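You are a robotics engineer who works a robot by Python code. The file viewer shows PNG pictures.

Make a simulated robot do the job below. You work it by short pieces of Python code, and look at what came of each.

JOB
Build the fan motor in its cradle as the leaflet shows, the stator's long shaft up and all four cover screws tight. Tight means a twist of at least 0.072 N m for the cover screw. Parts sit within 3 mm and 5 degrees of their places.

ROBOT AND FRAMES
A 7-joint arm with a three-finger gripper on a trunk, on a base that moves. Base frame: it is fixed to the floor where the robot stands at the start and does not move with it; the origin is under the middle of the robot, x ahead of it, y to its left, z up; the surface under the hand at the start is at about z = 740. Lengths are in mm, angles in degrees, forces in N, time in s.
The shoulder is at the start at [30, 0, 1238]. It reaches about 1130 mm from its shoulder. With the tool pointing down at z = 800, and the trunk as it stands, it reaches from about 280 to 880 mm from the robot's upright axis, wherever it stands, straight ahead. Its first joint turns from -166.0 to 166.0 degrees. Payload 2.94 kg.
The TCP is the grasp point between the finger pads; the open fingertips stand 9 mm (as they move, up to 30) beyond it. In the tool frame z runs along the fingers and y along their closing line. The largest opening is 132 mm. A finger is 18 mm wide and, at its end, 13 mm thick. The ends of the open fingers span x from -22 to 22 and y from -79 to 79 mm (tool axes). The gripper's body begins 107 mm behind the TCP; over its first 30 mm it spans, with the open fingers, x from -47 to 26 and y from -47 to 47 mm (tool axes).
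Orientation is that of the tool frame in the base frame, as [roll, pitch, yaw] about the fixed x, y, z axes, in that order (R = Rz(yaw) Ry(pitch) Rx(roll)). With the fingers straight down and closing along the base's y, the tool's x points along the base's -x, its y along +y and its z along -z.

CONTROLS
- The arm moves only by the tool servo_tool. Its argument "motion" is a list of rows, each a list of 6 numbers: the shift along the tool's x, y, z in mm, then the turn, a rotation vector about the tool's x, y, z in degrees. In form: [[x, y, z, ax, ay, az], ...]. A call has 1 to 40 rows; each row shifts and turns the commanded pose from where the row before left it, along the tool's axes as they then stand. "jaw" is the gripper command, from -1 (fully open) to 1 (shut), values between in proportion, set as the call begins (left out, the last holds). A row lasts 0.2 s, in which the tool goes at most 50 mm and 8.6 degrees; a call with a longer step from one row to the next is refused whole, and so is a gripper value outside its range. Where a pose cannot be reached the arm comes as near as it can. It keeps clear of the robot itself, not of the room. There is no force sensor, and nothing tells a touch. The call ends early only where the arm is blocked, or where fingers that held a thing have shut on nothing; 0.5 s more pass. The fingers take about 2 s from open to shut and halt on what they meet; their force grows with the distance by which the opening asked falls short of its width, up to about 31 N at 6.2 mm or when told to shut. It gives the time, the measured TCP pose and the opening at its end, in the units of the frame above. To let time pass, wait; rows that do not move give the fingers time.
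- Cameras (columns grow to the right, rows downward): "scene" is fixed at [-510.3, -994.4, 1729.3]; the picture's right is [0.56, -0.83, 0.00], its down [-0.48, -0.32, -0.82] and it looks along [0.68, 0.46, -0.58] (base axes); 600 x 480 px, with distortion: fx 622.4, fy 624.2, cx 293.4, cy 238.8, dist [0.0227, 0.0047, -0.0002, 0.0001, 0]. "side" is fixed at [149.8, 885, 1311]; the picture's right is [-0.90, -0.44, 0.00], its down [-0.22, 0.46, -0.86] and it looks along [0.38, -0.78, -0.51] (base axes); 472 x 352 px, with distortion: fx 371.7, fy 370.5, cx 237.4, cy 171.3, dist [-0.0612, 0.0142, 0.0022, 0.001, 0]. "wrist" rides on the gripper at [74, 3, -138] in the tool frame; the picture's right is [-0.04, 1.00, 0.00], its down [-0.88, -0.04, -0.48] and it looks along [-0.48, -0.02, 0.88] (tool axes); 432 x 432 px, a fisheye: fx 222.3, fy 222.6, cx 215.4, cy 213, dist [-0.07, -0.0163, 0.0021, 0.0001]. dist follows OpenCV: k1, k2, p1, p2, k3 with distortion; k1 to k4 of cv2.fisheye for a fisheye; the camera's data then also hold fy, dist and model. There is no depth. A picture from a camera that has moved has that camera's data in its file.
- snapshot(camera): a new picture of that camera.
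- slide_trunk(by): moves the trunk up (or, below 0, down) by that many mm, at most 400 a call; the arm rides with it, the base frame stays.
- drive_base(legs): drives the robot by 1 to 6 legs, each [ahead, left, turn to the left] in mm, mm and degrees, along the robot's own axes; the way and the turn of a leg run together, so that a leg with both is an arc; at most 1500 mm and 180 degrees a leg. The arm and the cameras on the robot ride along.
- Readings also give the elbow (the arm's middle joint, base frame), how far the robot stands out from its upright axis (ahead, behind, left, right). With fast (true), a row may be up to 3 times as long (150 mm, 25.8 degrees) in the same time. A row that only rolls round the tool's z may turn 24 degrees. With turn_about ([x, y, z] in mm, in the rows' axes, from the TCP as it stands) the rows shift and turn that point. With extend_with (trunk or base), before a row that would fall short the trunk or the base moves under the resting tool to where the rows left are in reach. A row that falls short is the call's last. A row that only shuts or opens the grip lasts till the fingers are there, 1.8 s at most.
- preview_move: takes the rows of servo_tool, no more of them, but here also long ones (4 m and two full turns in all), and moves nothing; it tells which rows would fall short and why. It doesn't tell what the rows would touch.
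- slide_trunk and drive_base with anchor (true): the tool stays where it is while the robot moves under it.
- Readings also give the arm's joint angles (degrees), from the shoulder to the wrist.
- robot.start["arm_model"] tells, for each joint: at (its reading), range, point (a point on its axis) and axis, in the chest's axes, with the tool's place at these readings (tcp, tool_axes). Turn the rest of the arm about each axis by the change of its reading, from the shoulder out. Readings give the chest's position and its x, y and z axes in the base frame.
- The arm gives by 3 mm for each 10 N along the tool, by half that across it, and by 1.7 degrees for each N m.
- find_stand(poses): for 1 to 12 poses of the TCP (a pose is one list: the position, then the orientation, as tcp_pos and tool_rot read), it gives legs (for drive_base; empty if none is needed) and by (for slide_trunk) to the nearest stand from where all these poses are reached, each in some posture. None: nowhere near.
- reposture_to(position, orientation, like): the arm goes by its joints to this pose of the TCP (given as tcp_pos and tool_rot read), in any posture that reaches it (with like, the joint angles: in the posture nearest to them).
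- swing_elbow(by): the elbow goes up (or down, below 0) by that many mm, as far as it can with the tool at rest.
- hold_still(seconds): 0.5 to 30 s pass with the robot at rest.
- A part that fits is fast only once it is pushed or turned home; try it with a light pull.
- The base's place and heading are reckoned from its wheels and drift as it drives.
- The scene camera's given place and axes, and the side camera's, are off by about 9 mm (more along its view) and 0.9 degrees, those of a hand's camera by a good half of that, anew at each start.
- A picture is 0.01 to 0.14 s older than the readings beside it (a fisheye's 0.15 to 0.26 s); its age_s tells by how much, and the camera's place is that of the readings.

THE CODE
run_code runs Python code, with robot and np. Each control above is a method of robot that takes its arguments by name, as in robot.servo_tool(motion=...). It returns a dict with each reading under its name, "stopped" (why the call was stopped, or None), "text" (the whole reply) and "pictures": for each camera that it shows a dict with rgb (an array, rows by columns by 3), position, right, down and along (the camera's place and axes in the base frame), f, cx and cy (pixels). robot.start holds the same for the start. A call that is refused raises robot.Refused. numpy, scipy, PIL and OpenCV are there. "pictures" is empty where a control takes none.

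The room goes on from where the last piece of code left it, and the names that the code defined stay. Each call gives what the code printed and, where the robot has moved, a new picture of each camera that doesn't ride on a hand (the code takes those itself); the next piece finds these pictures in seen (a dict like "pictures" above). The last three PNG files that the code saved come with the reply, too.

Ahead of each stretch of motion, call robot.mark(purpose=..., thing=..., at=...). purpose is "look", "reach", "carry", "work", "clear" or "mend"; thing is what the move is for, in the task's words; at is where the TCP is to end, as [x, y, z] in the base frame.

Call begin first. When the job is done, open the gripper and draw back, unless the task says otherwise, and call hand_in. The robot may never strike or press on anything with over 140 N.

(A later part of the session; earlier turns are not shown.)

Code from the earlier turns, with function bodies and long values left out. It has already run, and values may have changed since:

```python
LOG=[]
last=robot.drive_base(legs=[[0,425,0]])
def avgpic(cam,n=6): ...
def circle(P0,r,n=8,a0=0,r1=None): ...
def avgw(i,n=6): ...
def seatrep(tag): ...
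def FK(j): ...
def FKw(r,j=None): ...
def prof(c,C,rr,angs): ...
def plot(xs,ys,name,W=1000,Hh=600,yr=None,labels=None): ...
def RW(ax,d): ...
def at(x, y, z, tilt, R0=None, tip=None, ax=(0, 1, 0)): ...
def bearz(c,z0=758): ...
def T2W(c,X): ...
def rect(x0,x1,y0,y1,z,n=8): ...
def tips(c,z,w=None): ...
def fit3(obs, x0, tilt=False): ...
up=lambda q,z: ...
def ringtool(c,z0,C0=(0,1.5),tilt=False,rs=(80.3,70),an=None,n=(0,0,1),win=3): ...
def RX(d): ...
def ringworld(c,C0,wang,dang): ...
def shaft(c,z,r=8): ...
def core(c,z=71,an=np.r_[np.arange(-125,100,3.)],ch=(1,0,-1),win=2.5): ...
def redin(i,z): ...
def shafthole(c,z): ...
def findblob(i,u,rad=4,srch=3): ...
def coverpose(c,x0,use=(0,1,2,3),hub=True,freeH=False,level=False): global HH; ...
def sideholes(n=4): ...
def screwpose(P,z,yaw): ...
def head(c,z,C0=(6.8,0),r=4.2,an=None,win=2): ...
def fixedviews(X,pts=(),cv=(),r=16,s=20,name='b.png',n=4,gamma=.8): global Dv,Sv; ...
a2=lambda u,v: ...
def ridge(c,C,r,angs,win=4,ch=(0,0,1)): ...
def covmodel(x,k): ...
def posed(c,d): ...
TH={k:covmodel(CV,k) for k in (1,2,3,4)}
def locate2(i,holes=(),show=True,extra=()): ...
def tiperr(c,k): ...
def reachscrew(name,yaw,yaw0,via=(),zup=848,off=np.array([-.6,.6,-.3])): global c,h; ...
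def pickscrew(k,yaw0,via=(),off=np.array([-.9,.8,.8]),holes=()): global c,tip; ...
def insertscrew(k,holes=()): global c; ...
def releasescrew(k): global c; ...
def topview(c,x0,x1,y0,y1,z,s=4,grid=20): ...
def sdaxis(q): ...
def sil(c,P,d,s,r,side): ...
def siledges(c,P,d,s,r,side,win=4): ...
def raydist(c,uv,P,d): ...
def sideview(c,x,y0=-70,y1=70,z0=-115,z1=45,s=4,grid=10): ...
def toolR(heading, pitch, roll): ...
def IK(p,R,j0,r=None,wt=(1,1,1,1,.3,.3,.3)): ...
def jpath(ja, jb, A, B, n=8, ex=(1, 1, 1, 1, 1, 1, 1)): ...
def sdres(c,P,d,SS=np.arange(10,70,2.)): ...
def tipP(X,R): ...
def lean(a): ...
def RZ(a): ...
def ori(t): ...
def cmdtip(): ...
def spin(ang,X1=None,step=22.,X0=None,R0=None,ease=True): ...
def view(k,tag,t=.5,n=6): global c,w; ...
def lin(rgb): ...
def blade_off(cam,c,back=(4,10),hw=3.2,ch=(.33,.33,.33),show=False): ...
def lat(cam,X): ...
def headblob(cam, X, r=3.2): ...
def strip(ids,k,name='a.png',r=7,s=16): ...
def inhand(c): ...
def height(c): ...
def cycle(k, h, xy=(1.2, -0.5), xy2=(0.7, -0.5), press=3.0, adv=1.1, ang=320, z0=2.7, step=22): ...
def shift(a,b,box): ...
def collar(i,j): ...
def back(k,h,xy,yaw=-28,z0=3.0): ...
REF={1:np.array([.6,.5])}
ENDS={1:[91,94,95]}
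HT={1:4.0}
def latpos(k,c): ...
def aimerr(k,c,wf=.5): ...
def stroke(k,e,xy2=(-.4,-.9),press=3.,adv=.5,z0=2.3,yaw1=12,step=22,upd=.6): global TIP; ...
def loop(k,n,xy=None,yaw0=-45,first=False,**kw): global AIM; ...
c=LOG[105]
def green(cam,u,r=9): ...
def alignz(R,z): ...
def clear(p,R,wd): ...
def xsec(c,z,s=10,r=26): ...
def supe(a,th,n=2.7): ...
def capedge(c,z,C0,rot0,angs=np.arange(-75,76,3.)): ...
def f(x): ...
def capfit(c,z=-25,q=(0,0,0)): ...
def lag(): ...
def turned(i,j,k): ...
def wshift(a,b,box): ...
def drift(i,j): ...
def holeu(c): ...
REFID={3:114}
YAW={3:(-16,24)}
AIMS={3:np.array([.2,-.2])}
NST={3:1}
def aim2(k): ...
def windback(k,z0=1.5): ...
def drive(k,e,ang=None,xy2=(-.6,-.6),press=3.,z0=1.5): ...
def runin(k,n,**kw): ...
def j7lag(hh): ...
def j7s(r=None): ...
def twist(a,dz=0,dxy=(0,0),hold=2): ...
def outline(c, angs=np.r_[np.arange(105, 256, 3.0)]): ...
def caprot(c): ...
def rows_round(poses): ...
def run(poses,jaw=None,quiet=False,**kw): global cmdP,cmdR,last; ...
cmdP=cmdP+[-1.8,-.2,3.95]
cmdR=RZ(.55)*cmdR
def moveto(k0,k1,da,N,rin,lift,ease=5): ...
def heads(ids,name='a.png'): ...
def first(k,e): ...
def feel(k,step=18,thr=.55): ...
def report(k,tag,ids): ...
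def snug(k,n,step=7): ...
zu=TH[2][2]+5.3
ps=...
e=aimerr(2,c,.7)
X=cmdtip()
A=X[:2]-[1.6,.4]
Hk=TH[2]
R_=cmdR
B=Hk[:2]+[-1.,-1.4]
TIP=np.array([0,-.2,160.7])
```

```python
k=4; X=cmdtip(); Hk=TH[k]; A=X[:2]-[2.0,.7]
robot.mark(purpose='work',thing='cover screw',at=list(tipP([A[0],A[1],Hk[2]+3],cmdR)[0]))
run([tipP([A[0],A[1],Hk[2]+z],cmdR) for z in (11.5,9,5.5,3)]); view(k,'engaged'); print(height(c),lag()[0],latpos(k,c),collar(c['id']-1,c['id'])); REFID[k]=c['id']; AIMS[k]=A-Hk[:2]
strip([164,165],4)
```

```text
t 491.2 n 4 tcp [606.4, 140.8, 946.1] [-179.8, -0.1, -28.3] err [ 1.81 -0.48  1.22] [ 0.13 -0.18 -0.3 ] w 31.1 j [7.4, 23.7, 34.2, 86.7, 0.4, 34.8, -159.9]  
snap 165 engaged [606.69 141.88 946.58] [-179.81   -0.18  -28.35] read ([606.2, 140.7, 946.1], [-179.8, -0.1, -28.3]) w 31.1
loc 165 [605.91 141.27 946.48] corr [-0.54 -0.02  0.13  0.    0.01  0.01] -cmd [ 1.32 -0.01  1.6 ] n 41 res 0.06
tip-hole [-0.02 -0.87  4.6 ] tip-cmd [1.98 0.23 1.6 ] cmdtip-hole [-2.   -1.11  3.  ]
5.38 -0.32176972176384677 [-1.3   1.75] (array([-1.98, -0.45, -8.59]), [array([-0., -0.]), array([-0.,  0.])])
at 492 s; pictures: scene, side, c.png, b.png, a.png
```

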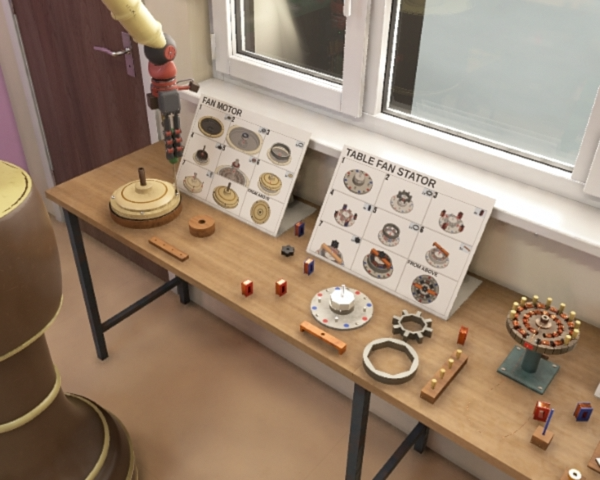

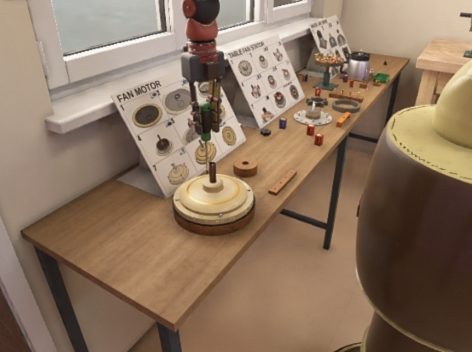

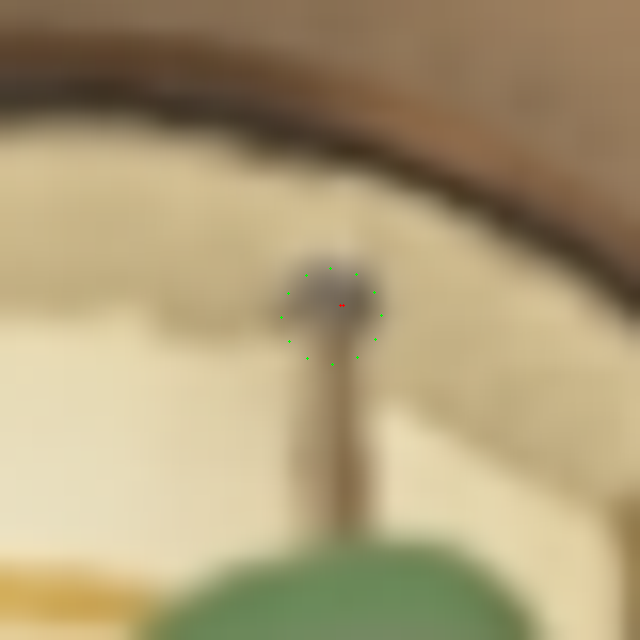

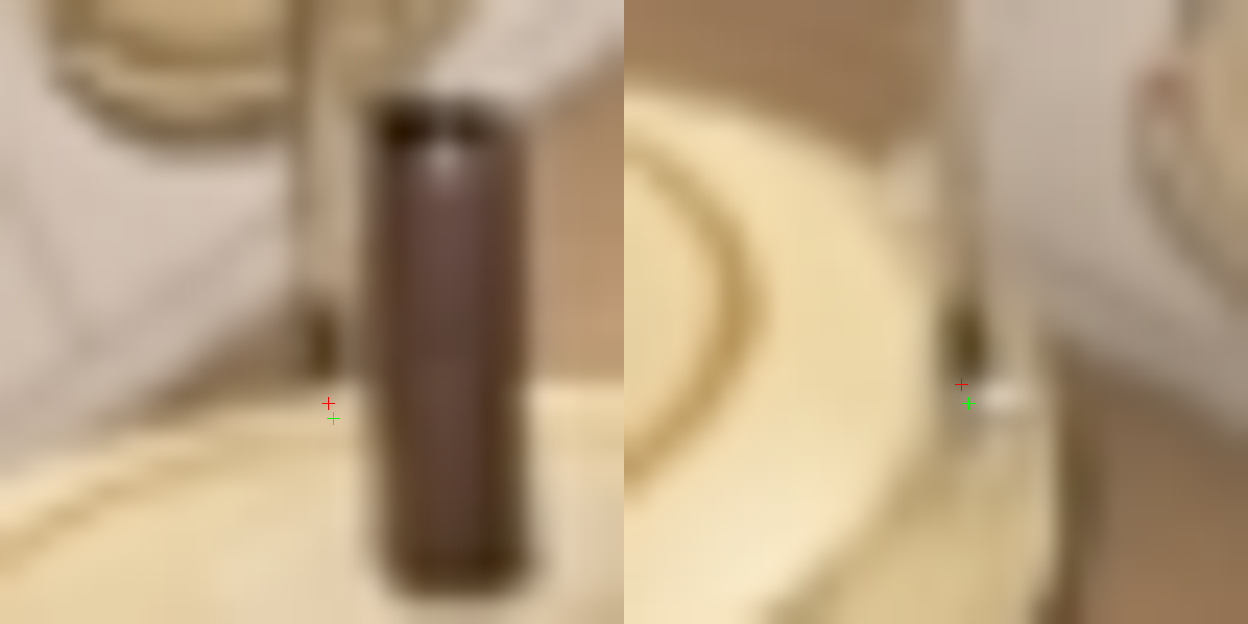

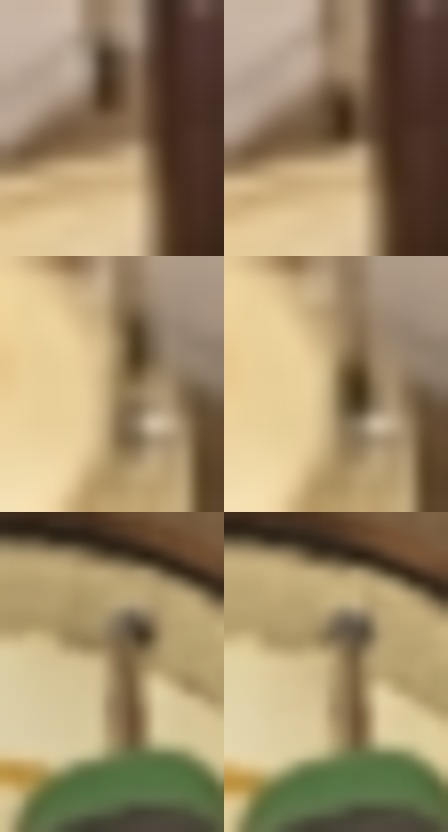

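```python
run(spin(290,np.r_[A,Hk[2]+.2],step=22,X0=np.r_[A,Hk[2]+1.2]),fast=True); view(k,'stroke'); print(height(c),lag()[0],caprot(c),latpos(k,c),collar(c['id']-1,c['id'])); ENDS[k]=[c['id']]; NST[k]=1; HT[k]=4.2
if abs(c['tcp'][2]-TIP[2]-Hk[2]-4.2)<1.5: runin(4,2,xy2=(-1.8,-1.1),press=2.6)
```

```text
t 495.0 n 15 tcp [606.3, 141.9, 946.4] [179.9, -0.3, 42.1] err [1.52 0.5  4.32] [ 0.13 -0.29  0.1 ] w 31.1 j [7.4, 23.8, 34.5, 86.4, 0.4, 34.8, 129.9]  
snap 166 stroke [606.21 141.63 943.49] [179.82  -0.31  41.97] read ([606.2, 141.9, 946.4], [179.8, -0.3, 42.1]) w 31.1
loc 166 [606.95 142.04 945.73] corr [ 0.75  0.27  0.78  0.01 -0.   -0.01] -cmd [2.17 0.64 3.65] n 107 res 0.05
tip-hole [ 1.12 -0.13  3.86] tip-cmd [3.16 0.88 3.66] cmdtip-hole [-2.03 -1.01  0.2 ]
3.99 0.03421129807185497 [ -1.43   1.02 -10.52] [-1.29  2.3 ] (array([-0.24,  2.68, -1.64]), [array([-0.1, -0.1]), array([-0.1,  0.1])])
aim ring [-2.16 -0.85] collar [-1.57 -0.8 ] drift [0.33 0.51] lat [ 2.94 -1.4 ]
>>> stroke 2 id 168 dz -0.55 total [ 0.38  0.38 -0.55] h 3.24 lag 0.07 cap [-1.49  0.94] hole [211. 211.] drift [-0.04  0.68] err [2.45 0.72 3.51] t 504.5
aim ring [-0.33 -0.59] collar [-0.38  0.32] drift [-0.05  0.67] lat [0.33 1.43]
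>>> stroke 3 id 170 dz -0.65 total [ 0.43  0.25 -1.2 ] h 2.77 lag -0.21 cap [-1.25  0.99] hole [210.5 211.4] drift [-0.24  0.23] err [2.21 0.95 3.55] t 513.3
at 513 s; pictures: scene, side, c.png, b.png, a.png
```

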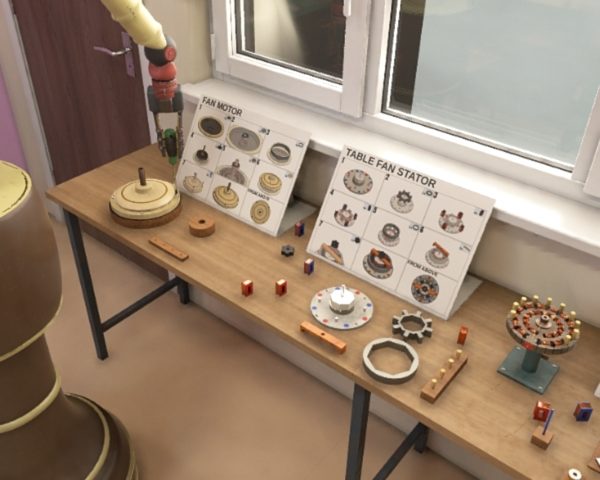

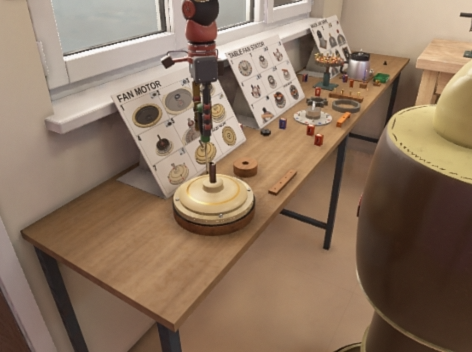

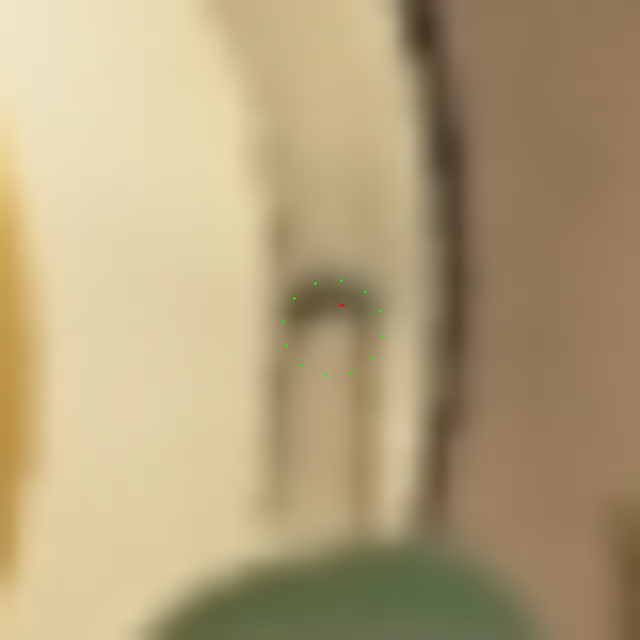

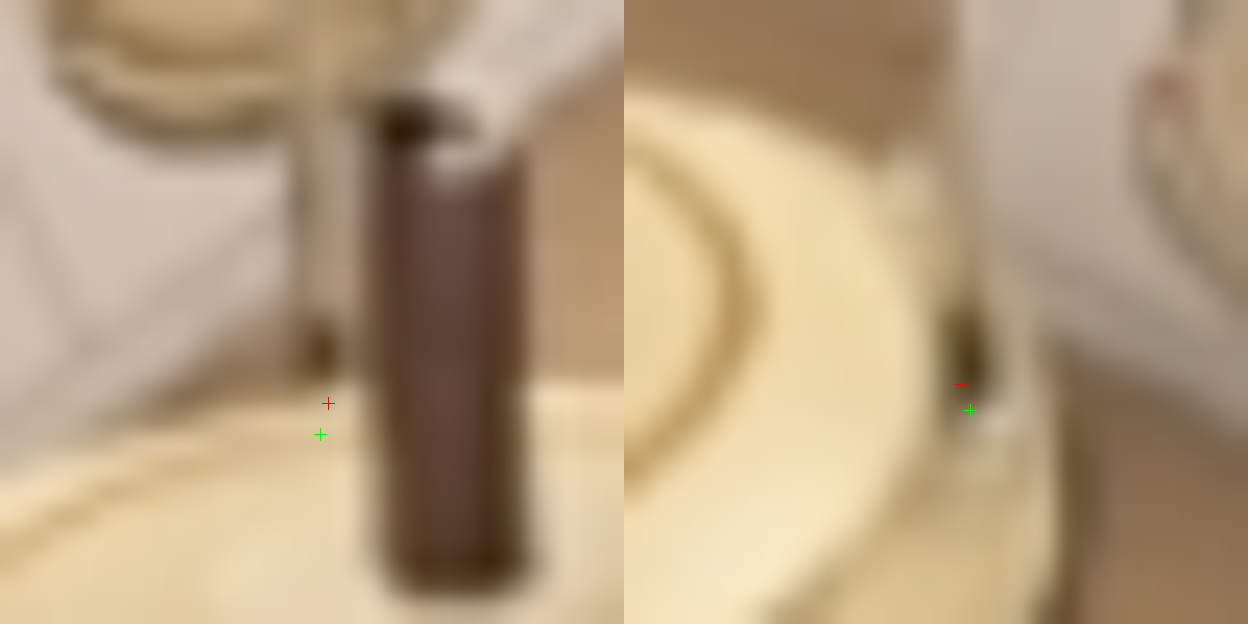

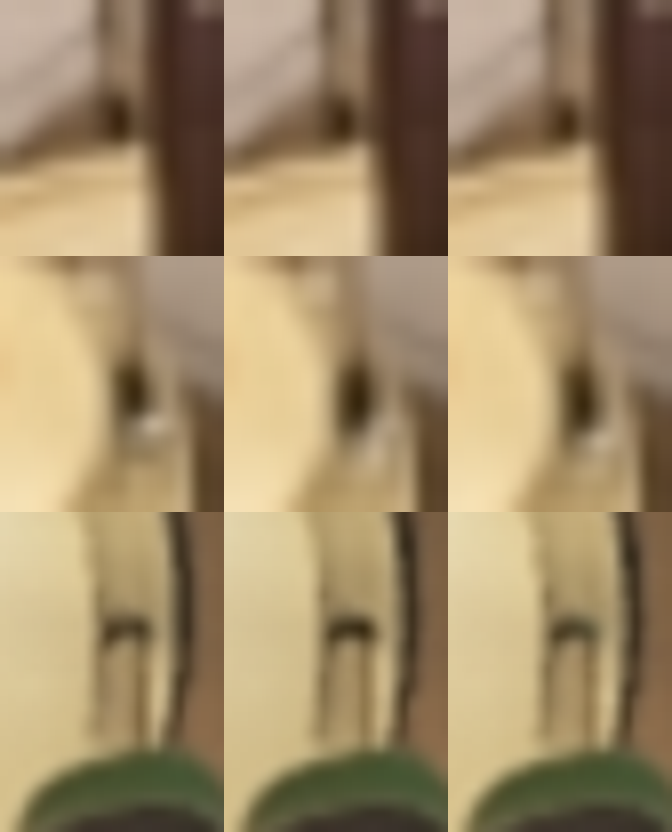

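```python
runin(4,3,xy2=(-1.9,-1.1),press=2.8)
```

```text
aim ring [-0.89 -0.43] collar [-0.42 -0.07] drift [0.12 0.49] lat [1.27 0.3 ]
>>> stroke 4 id 172 dz -0.60 total [ 0.51  0.75 -1.79] h 2.05 lag -0.17 cap [-1.5   1.04] hole [210.5 211.4] drift [-0.05  0.4 ] err [2.47 1.14 3.72] t 522.2
aim ring [ 0.5  -0.59] collar [ 0.66 -0.14] drift [-0.01  0.66] lat [-0.1   0.81]
>>> stroke 5 id 174 dz -0.61 total [ 0.38  0.2  -2.4 ] h 1.23 lag -0.34 cap [-1.25  0.94] hole [210.5 211.4] drift [-0.17  0.51] err [2.26 0.45 3.26] t 530.9
aim ring [-0.79 -0.75] collar [-0.62  0.1 ] drift [-0.04  0.93] lat [1.18 0.17]
>>> stroke 6 id 176 dz -0.48 total [ 0.27  0.09 -2.88] h 0.64 lag -0.08 cap [-1.43  0.99] hole [210.5 211.4] drift [0.03 0.5 ] err [2.38 0.69 3.31] t 539.7
at 540 s; pictures: scene, side, c.png, b.png, a.png
```

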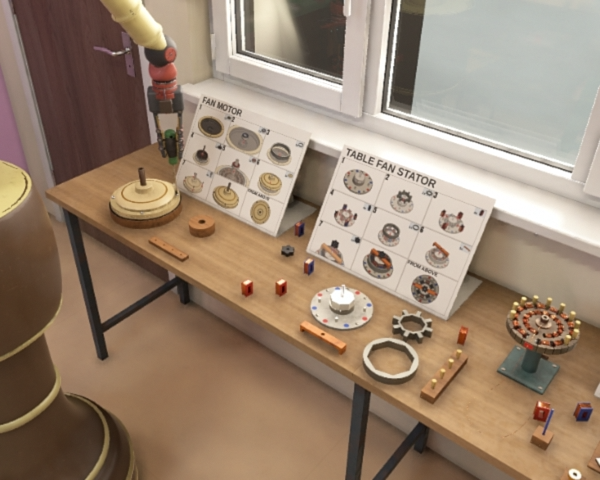

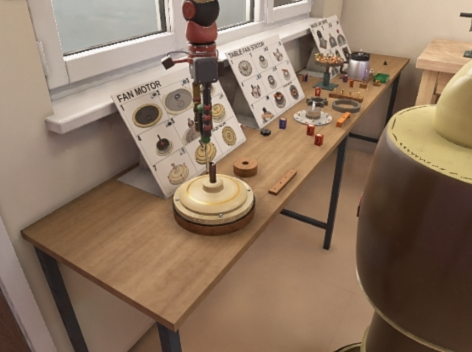

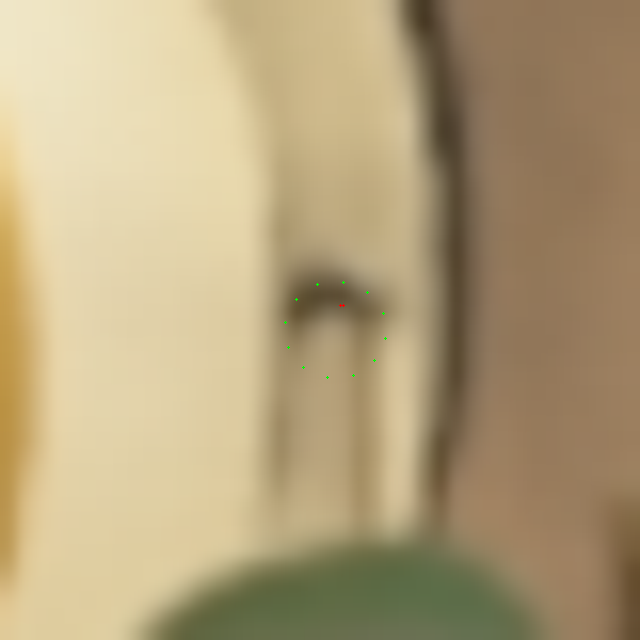

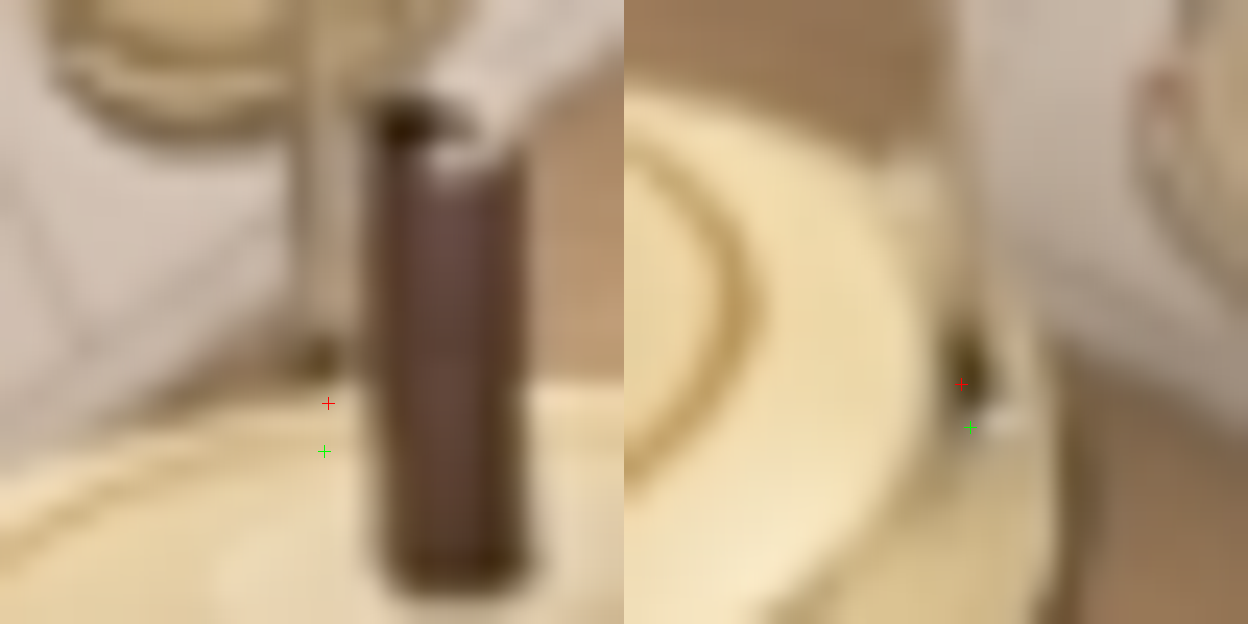

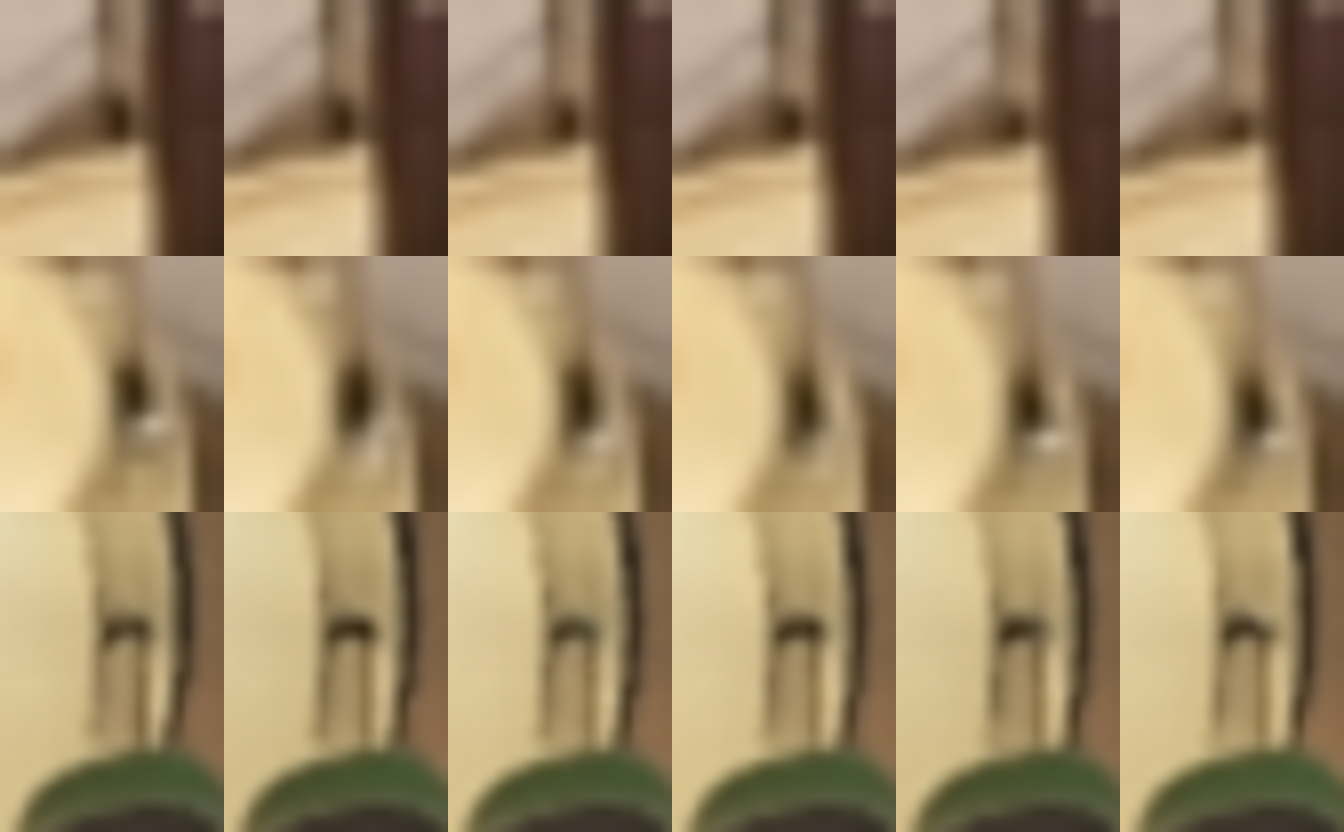

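```python
ROT0=np.mean([caprot(LOG[i])[2] for i in range(171,177)]); W0=last['gripper_width']; HT[4]-=.3; print(ROT0,HT[4])
e=windback(4)
if np.linalg.norm(e)<2.5:
    dz,l=drive(4,e,ang=190,xy2=(-1.9,-1.1),press=3.2)
    print(l>.4 or feel(4,20,thr=.4)); report(4,'stroke 7',[176,c['id']])
```

```text
-9.320435981093036 1.1500000000000008
aim ring [0.39 0.38] collar [0.69 0.22] drift [0.18 0.62] lat [-0.41  0.68]
>>> stroke 7 id 178 dz nan total [-2.33 -1.08 -3.32] h 0.42 lag -0.23 cap [-1.33  0.54] hole [208.5 212. ] drift [ 0.29 -2.62] err [1.8  1.13 4.27] t 547.7
yaw 122 lag -0.24 cap [ -1.25   0.81 -12.17] [209. 212.] w 31.1 err [1.04 0.91 4.12] t 548.5
yaw 102 lag -0.32 cap [ -1.07   0.83 -14.17] [208.5 212. ] w 31.1 err [0.49 1.39 4.02] t 549.4
yaw 82 lag -0.37 cap [ -1.31   0.8  -12.15] [208.5 212. ] w 31.1 err [0.47 1.59 4.02] t 550.1
yaw 62 lag -0.27 cap [ -1.23   0.8  -13.5 ] [209. 212.] w 31.1 err [0.58 1.39 4.02] t 551.1
yaw 42 lag 0.15 cap [ -1.46   1.02 -13.42] [210.5 211.4] w 31.1 err [0.63 1.28 4.02] t 551.7
False
id 179 lag 0.03 cap [-1.4   0.95 -9.84] [210.5 211.4] h 0.03 err [2.23 0.72 3.88] sd angle 51.8
at 552 s; pictures: scene, side, c.png, b.png, a.png
```

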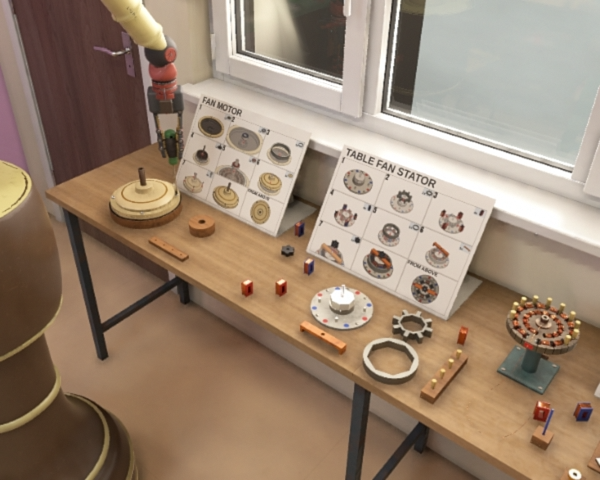

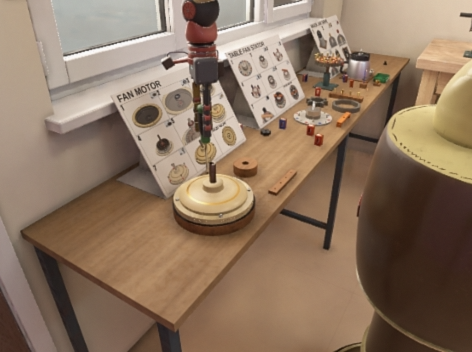

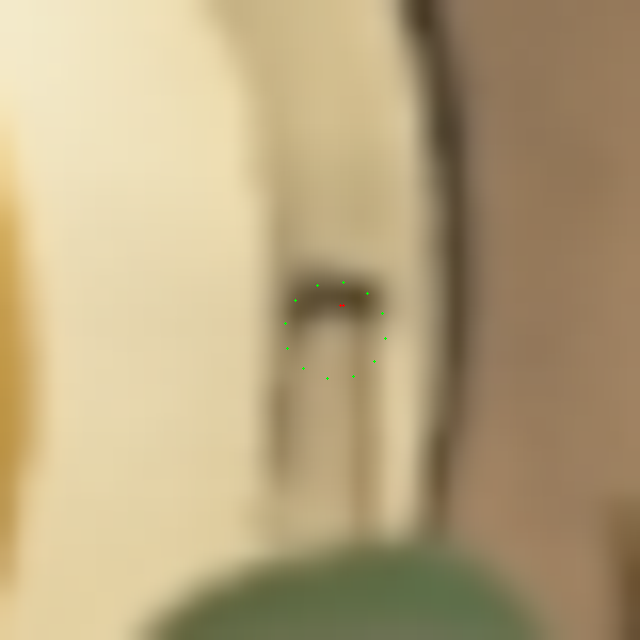

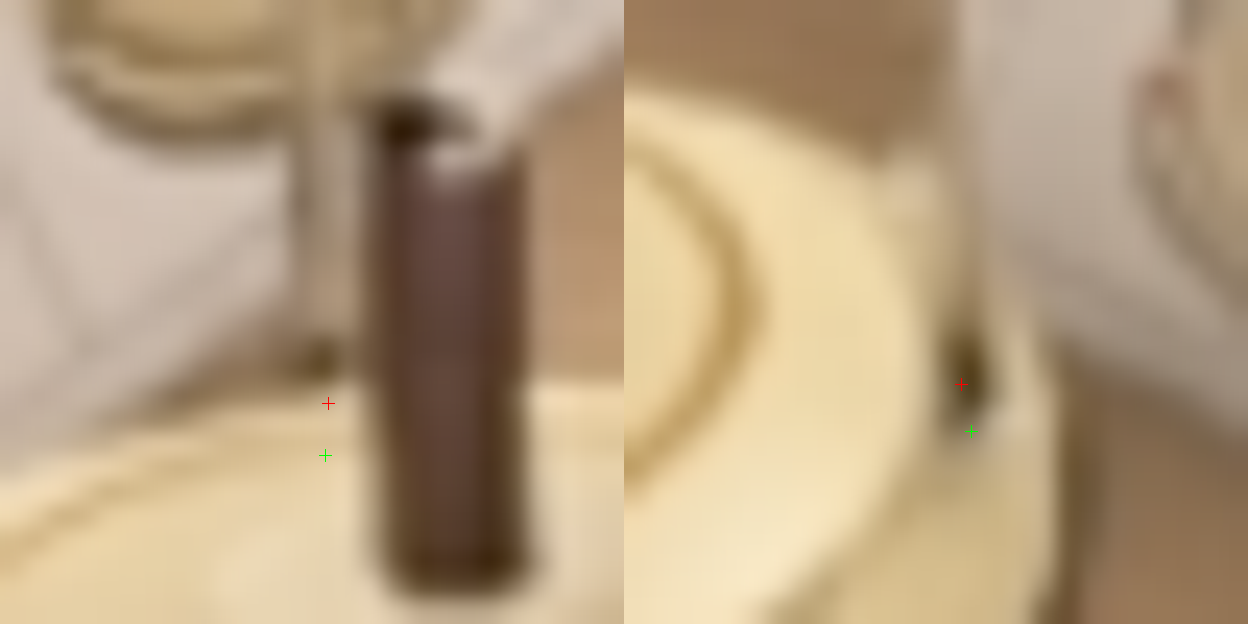

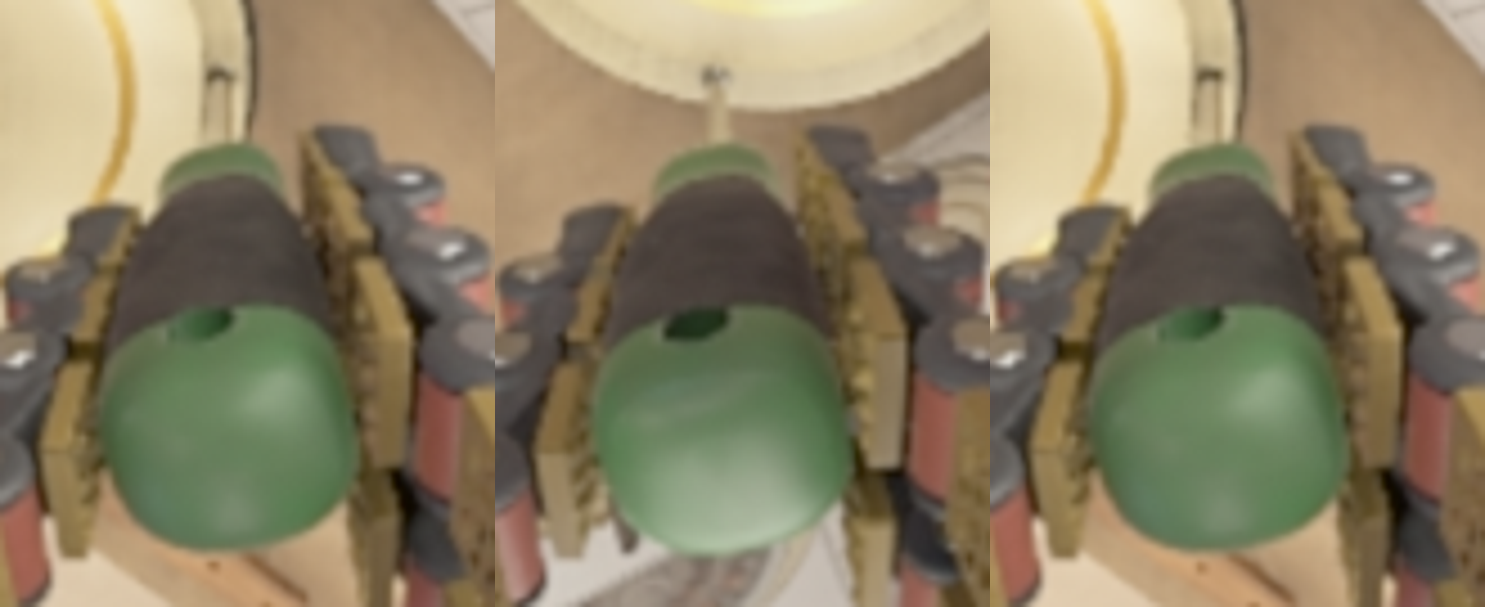

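```python
robot.mark(purpose='work',thing='cover screw',at=list(cmdP))
for a_ in (18,12,9):
    twist(a_,hold=3); l=lag()[0]; c_=avgpic('wrist',3); print('    ',caprot(c_),holeu(c_),last['joint angles'])
    if l>1.0 or last['gripper_width']>W0+.3: break
report(4,'snug 4',[176,179])
```

```text
yaw 24 lag 0.52 j7 0.70 cap [-1.27  0.86 -7.56] w 31.1 err [0.7  1.34 4.02] t 553.1
     [-1.37  0.92 -9.56] [211. 211.] [7.4, 24.4, 34.3, 86.5, 0.6, 34.4, 147.1]
yaw 12 lag 0.57 j7 0.50 cap [-1.32  0.85 -8.31] w 31.1 err [1.1  1.44 4.02] t 554.0
     [ -1.28   0.8  -11.44] [210.  211.6] [7.4, 24.5, 34.2, 86.4, 0.4, 34.6, 159.3]
yaw 3 lag 0.67 j7 0.70 cap [-1.43  0.86 -8.5 ] w 31.1 err [0.8  1.44 3.92] t 555.1
     [ -1.32   0.81 -10.76] [209.5 212. ] [7.4, 24.4, 34.3, 86.5, 0.5, 34.4, 168.1]
id 180 lag 0.47 cap [ -1.32   0.78 -10.99] [209.5 212. ] h 0.12 err [1.76 0.55 3.78] sd angle 14.4
at 556 s; pictures: scene, side, c.png, b.png, a.png
```

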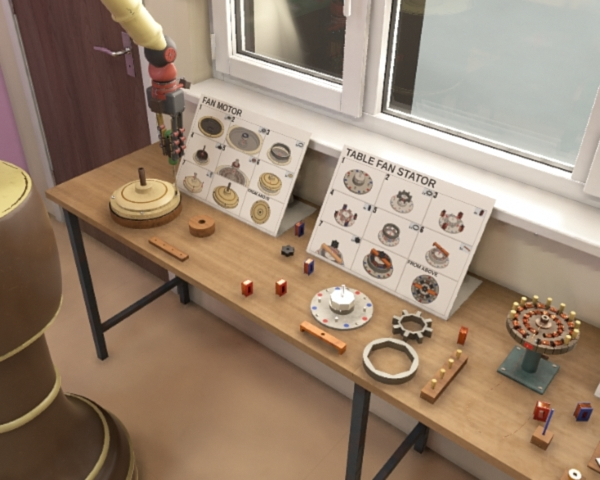

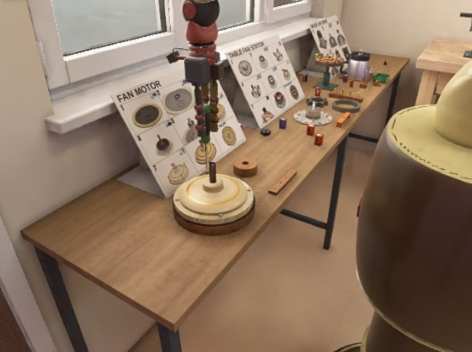

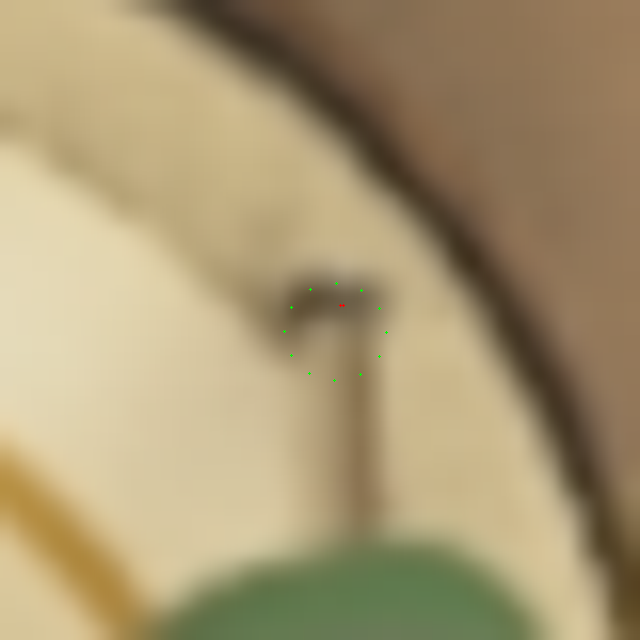

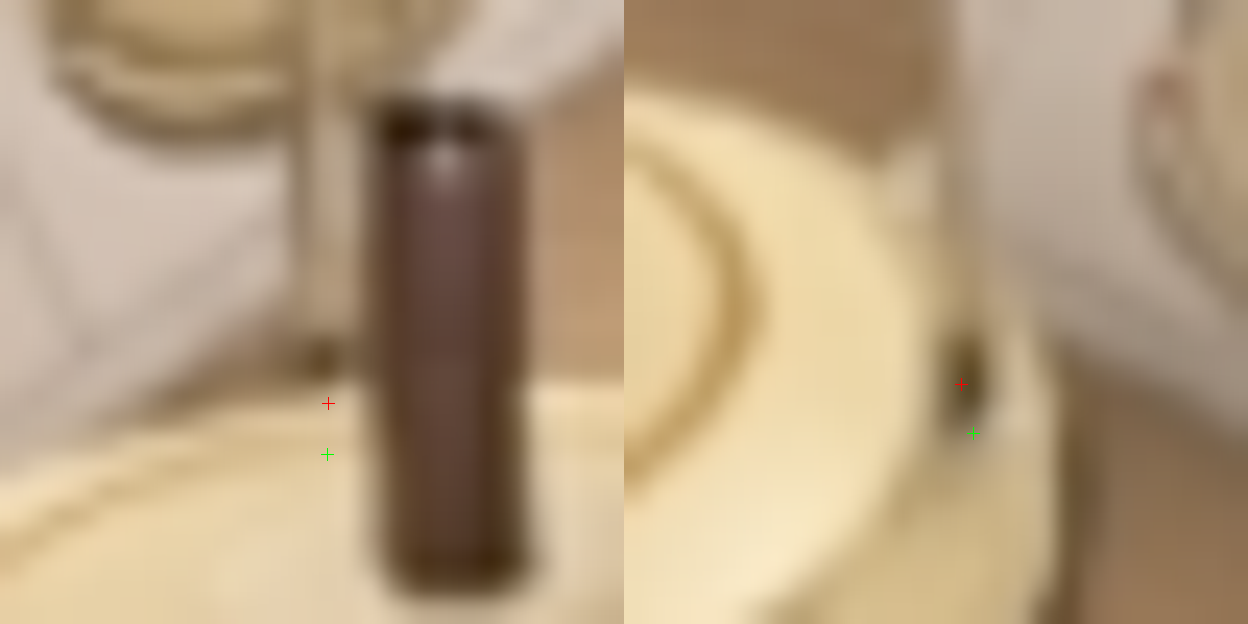

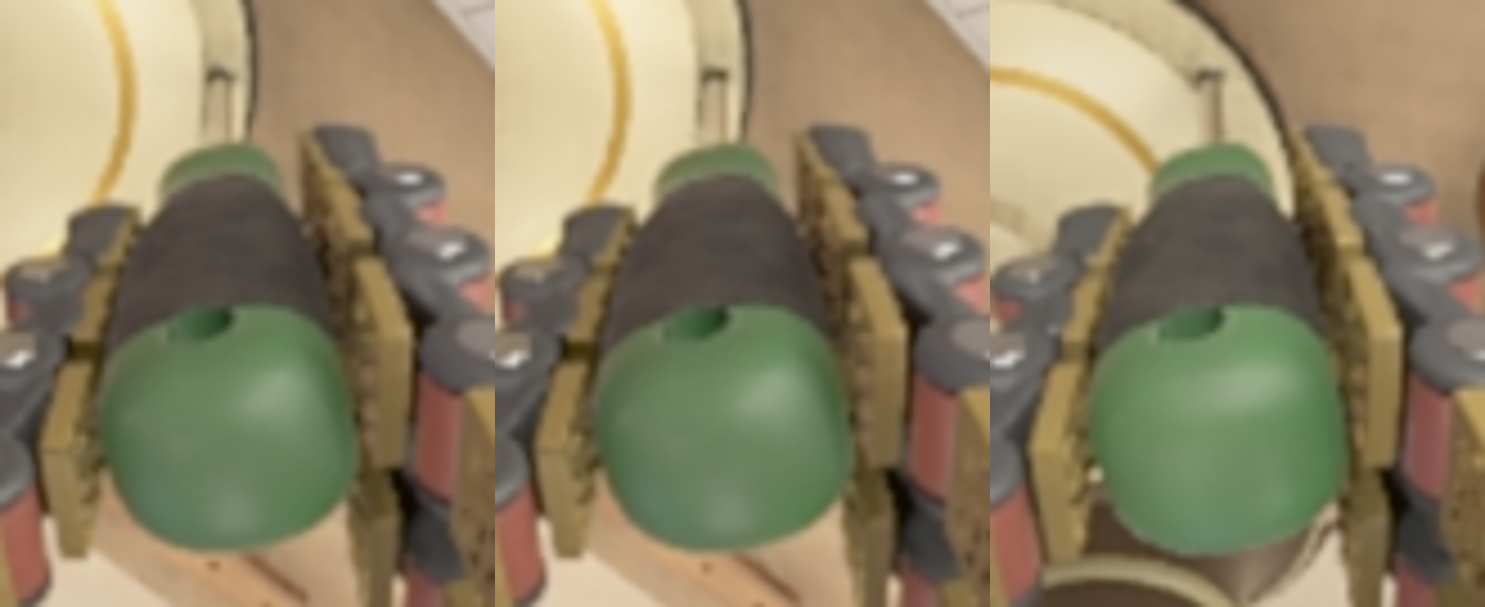

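```python
REF[4]=np.mean([latpos(4,LOG[i]) for i in (166,168,170,172)],0); print(REF[4],[latpos(4,LOG[i]) for i in (165,166,168,170,172,178,179,180)],[(T2W(LOG[i],TIP)-TH[4]) for i in (178,179,180)])
X=cmdtip(); zu=TH[4][2]+5.3
ps=[tipP([X[0],X[1],(X[2]+zu)/2],cmdR*RZ(-3)),tipP([X[0],X[1],zu],cmdR*RZ(-4))]+spin(-94,np.r_[TH[4][:2]+[-1.6,-1.0],zu],step=24,X0=[X[0],X[1],zu],R0=cmdR*RZ(-4))
robot.mark(purpose='work',thing='cover screw',at=list(ps[-1][0]))
run(ps,fast=True); view(4,'quarter back'); e=aimerr(4,c,.4); print(e); strip([164,165,178,180,181],4)
```

```text
[-1.55  1.59] [array([-1.3 ,  1.75]), array([-1.29,  2.3 ]), array([-1.49,  0.93]), array([-1.57,  1.59]), array([-1.86,  1.52]), array([-282.49,    0.37]), array([-283.04,    1.02]), array([-283.03,    0.59])] [array([-0.28,  0.61,  0.37]), array([ 0.74, -0.  , -0.02]), array([ 0.65, -0.43, -0.12])]
t 557.5 n 7 tcp [606.2, 141.7, 947.5] [180.0, 0.0, 100.7] err [0.95 0.08 0.32] [-0.  -0.  -0.3] w 31.1 j [7.3, 23.6, 34.2, 86.8, 0.2, 35.0, 71.5]  
snap 181 quarter back [605.91 141.   947.41] [179.77   0.02 100.76] read ([606.0, 141.8, 947.7], [180.0, 0.0, 100.7]) w 31.1
loc 181 [606.08 143.12 948.69] corr [ 0.13  1.72  1.13  0.03  0.   -0.01] -cmd [0.84 1.5  1.51] n 104 res 0.04
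tip-hole [-0.16  0.67  6.82] tip-cmd [1.46 1.65 1.51] cmdtip-hole [-1.62 -0.98  5.3 ]
aim wrist [-0.16  0.67] fixed [-1.27  0.83]
[-0.6   0.74]
at 558 s; pictures: scene, side, c.png, b.png, a.png
```

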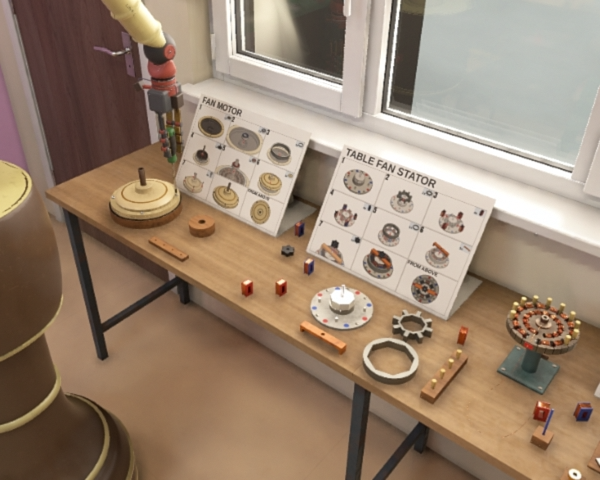

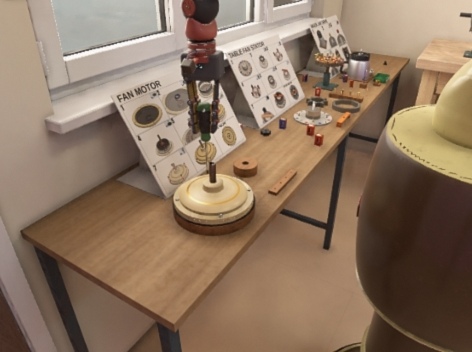

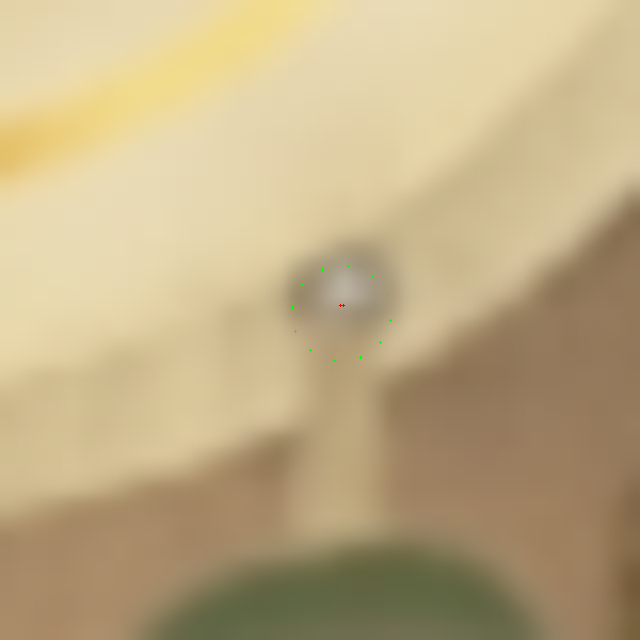

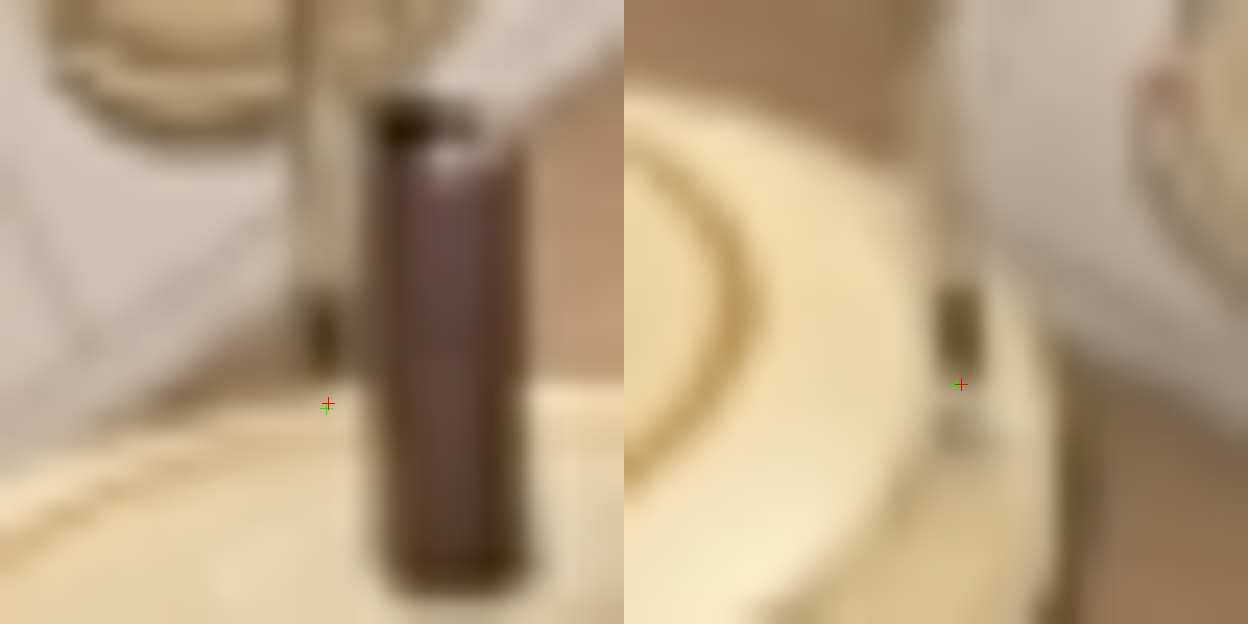

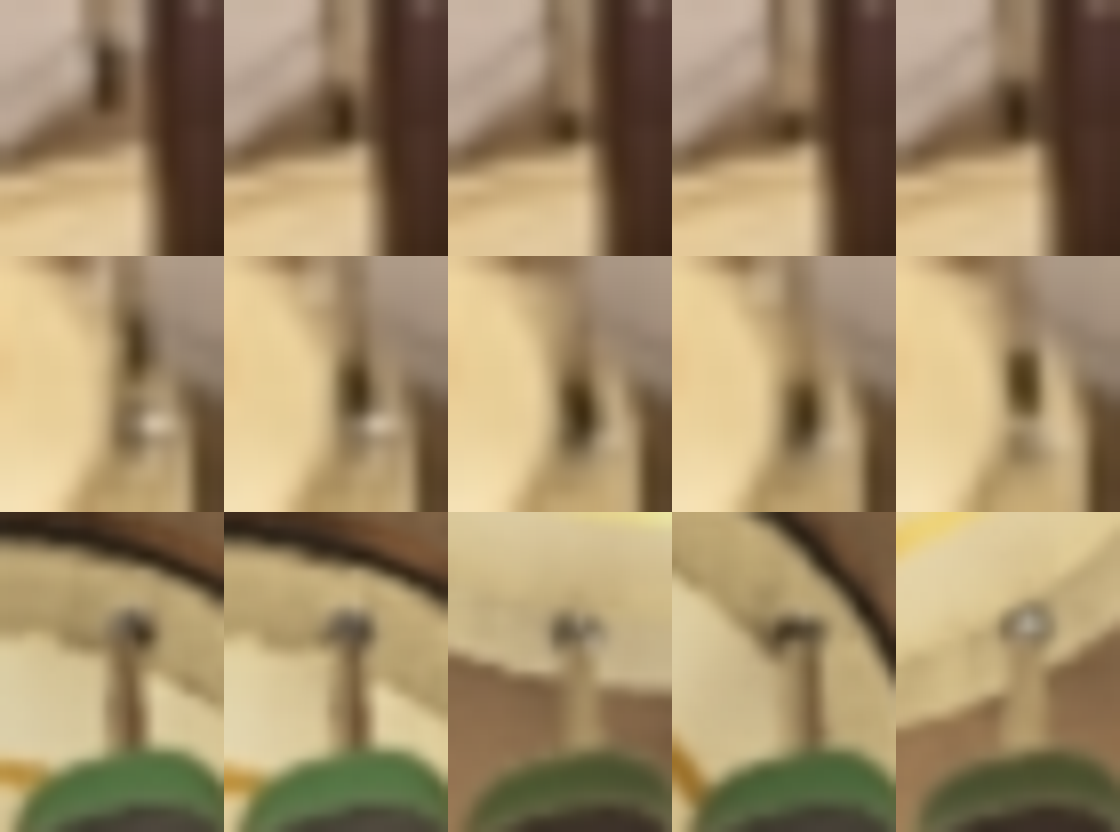

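```python
X=cmdtip(); A=X[:2]-[-.3,.2]; Hk=TH[4]; R_=cmdR; B=Hk[:2]+[-1.6,-1.1]
robot.mark(purpose='work',thing='cover screw',at=list(tipP(np.r_[B,Hk[2]-4],R_)[0]))
run([tipP(np.r_[A,X[2]-.6],R_),tipP(np.r_[A,X[2]-3],R_),tipP(np.r_[A,X[2]-6],R_),tipP(np.r_[(A+B)/2,Hk[2]-3],R_*RZ(3)),tipP(np.r_[B,Hk[2]-4],R_*RZ(10)),tipP(np.r_[B,Hk[2]-4],R_*RZ(17))]); print(lag()[0])
report(4,'in again',[180,181])
if lag()[0]<.95: snug(4,4,step=9); report(4,'snug 4',[181,182])
```

```text
t 559.5 n 6 tcp [606.1, 142.1, 940.6] [-179.9, -0.1, 85.1] err [0.81 0.67 2.72] [0.11 0.09 1.1 ] w 31.1 j [7.4, 24.5, 34.3, 86.2, 0.3, 34.8, 86.9]  
1.040902832023803
id 182 lag 0.74 cap [ -1.31   0.79 -11.87] [208.5 212. ] h 0.24 err [1.77 0.71 4.1 ] sd angle 96.6
yaw 75 lag 1.06 j7 1.00 cap [-1.48  0.74 -7.86] w 31.1 err [0.61 0.67 2.62] t 560.8
     [ -1.27   0.9  -12.33] [208.5 212. ]
id 183 lag 0.71 cap [ -1.34   0.74 -12.31] [208.5 212. ] h 0.31 err [1.62 0.79 4.16] sd angle 88.0
at 561 s; pictures: scene, side, c.png, b.png, a.png
```

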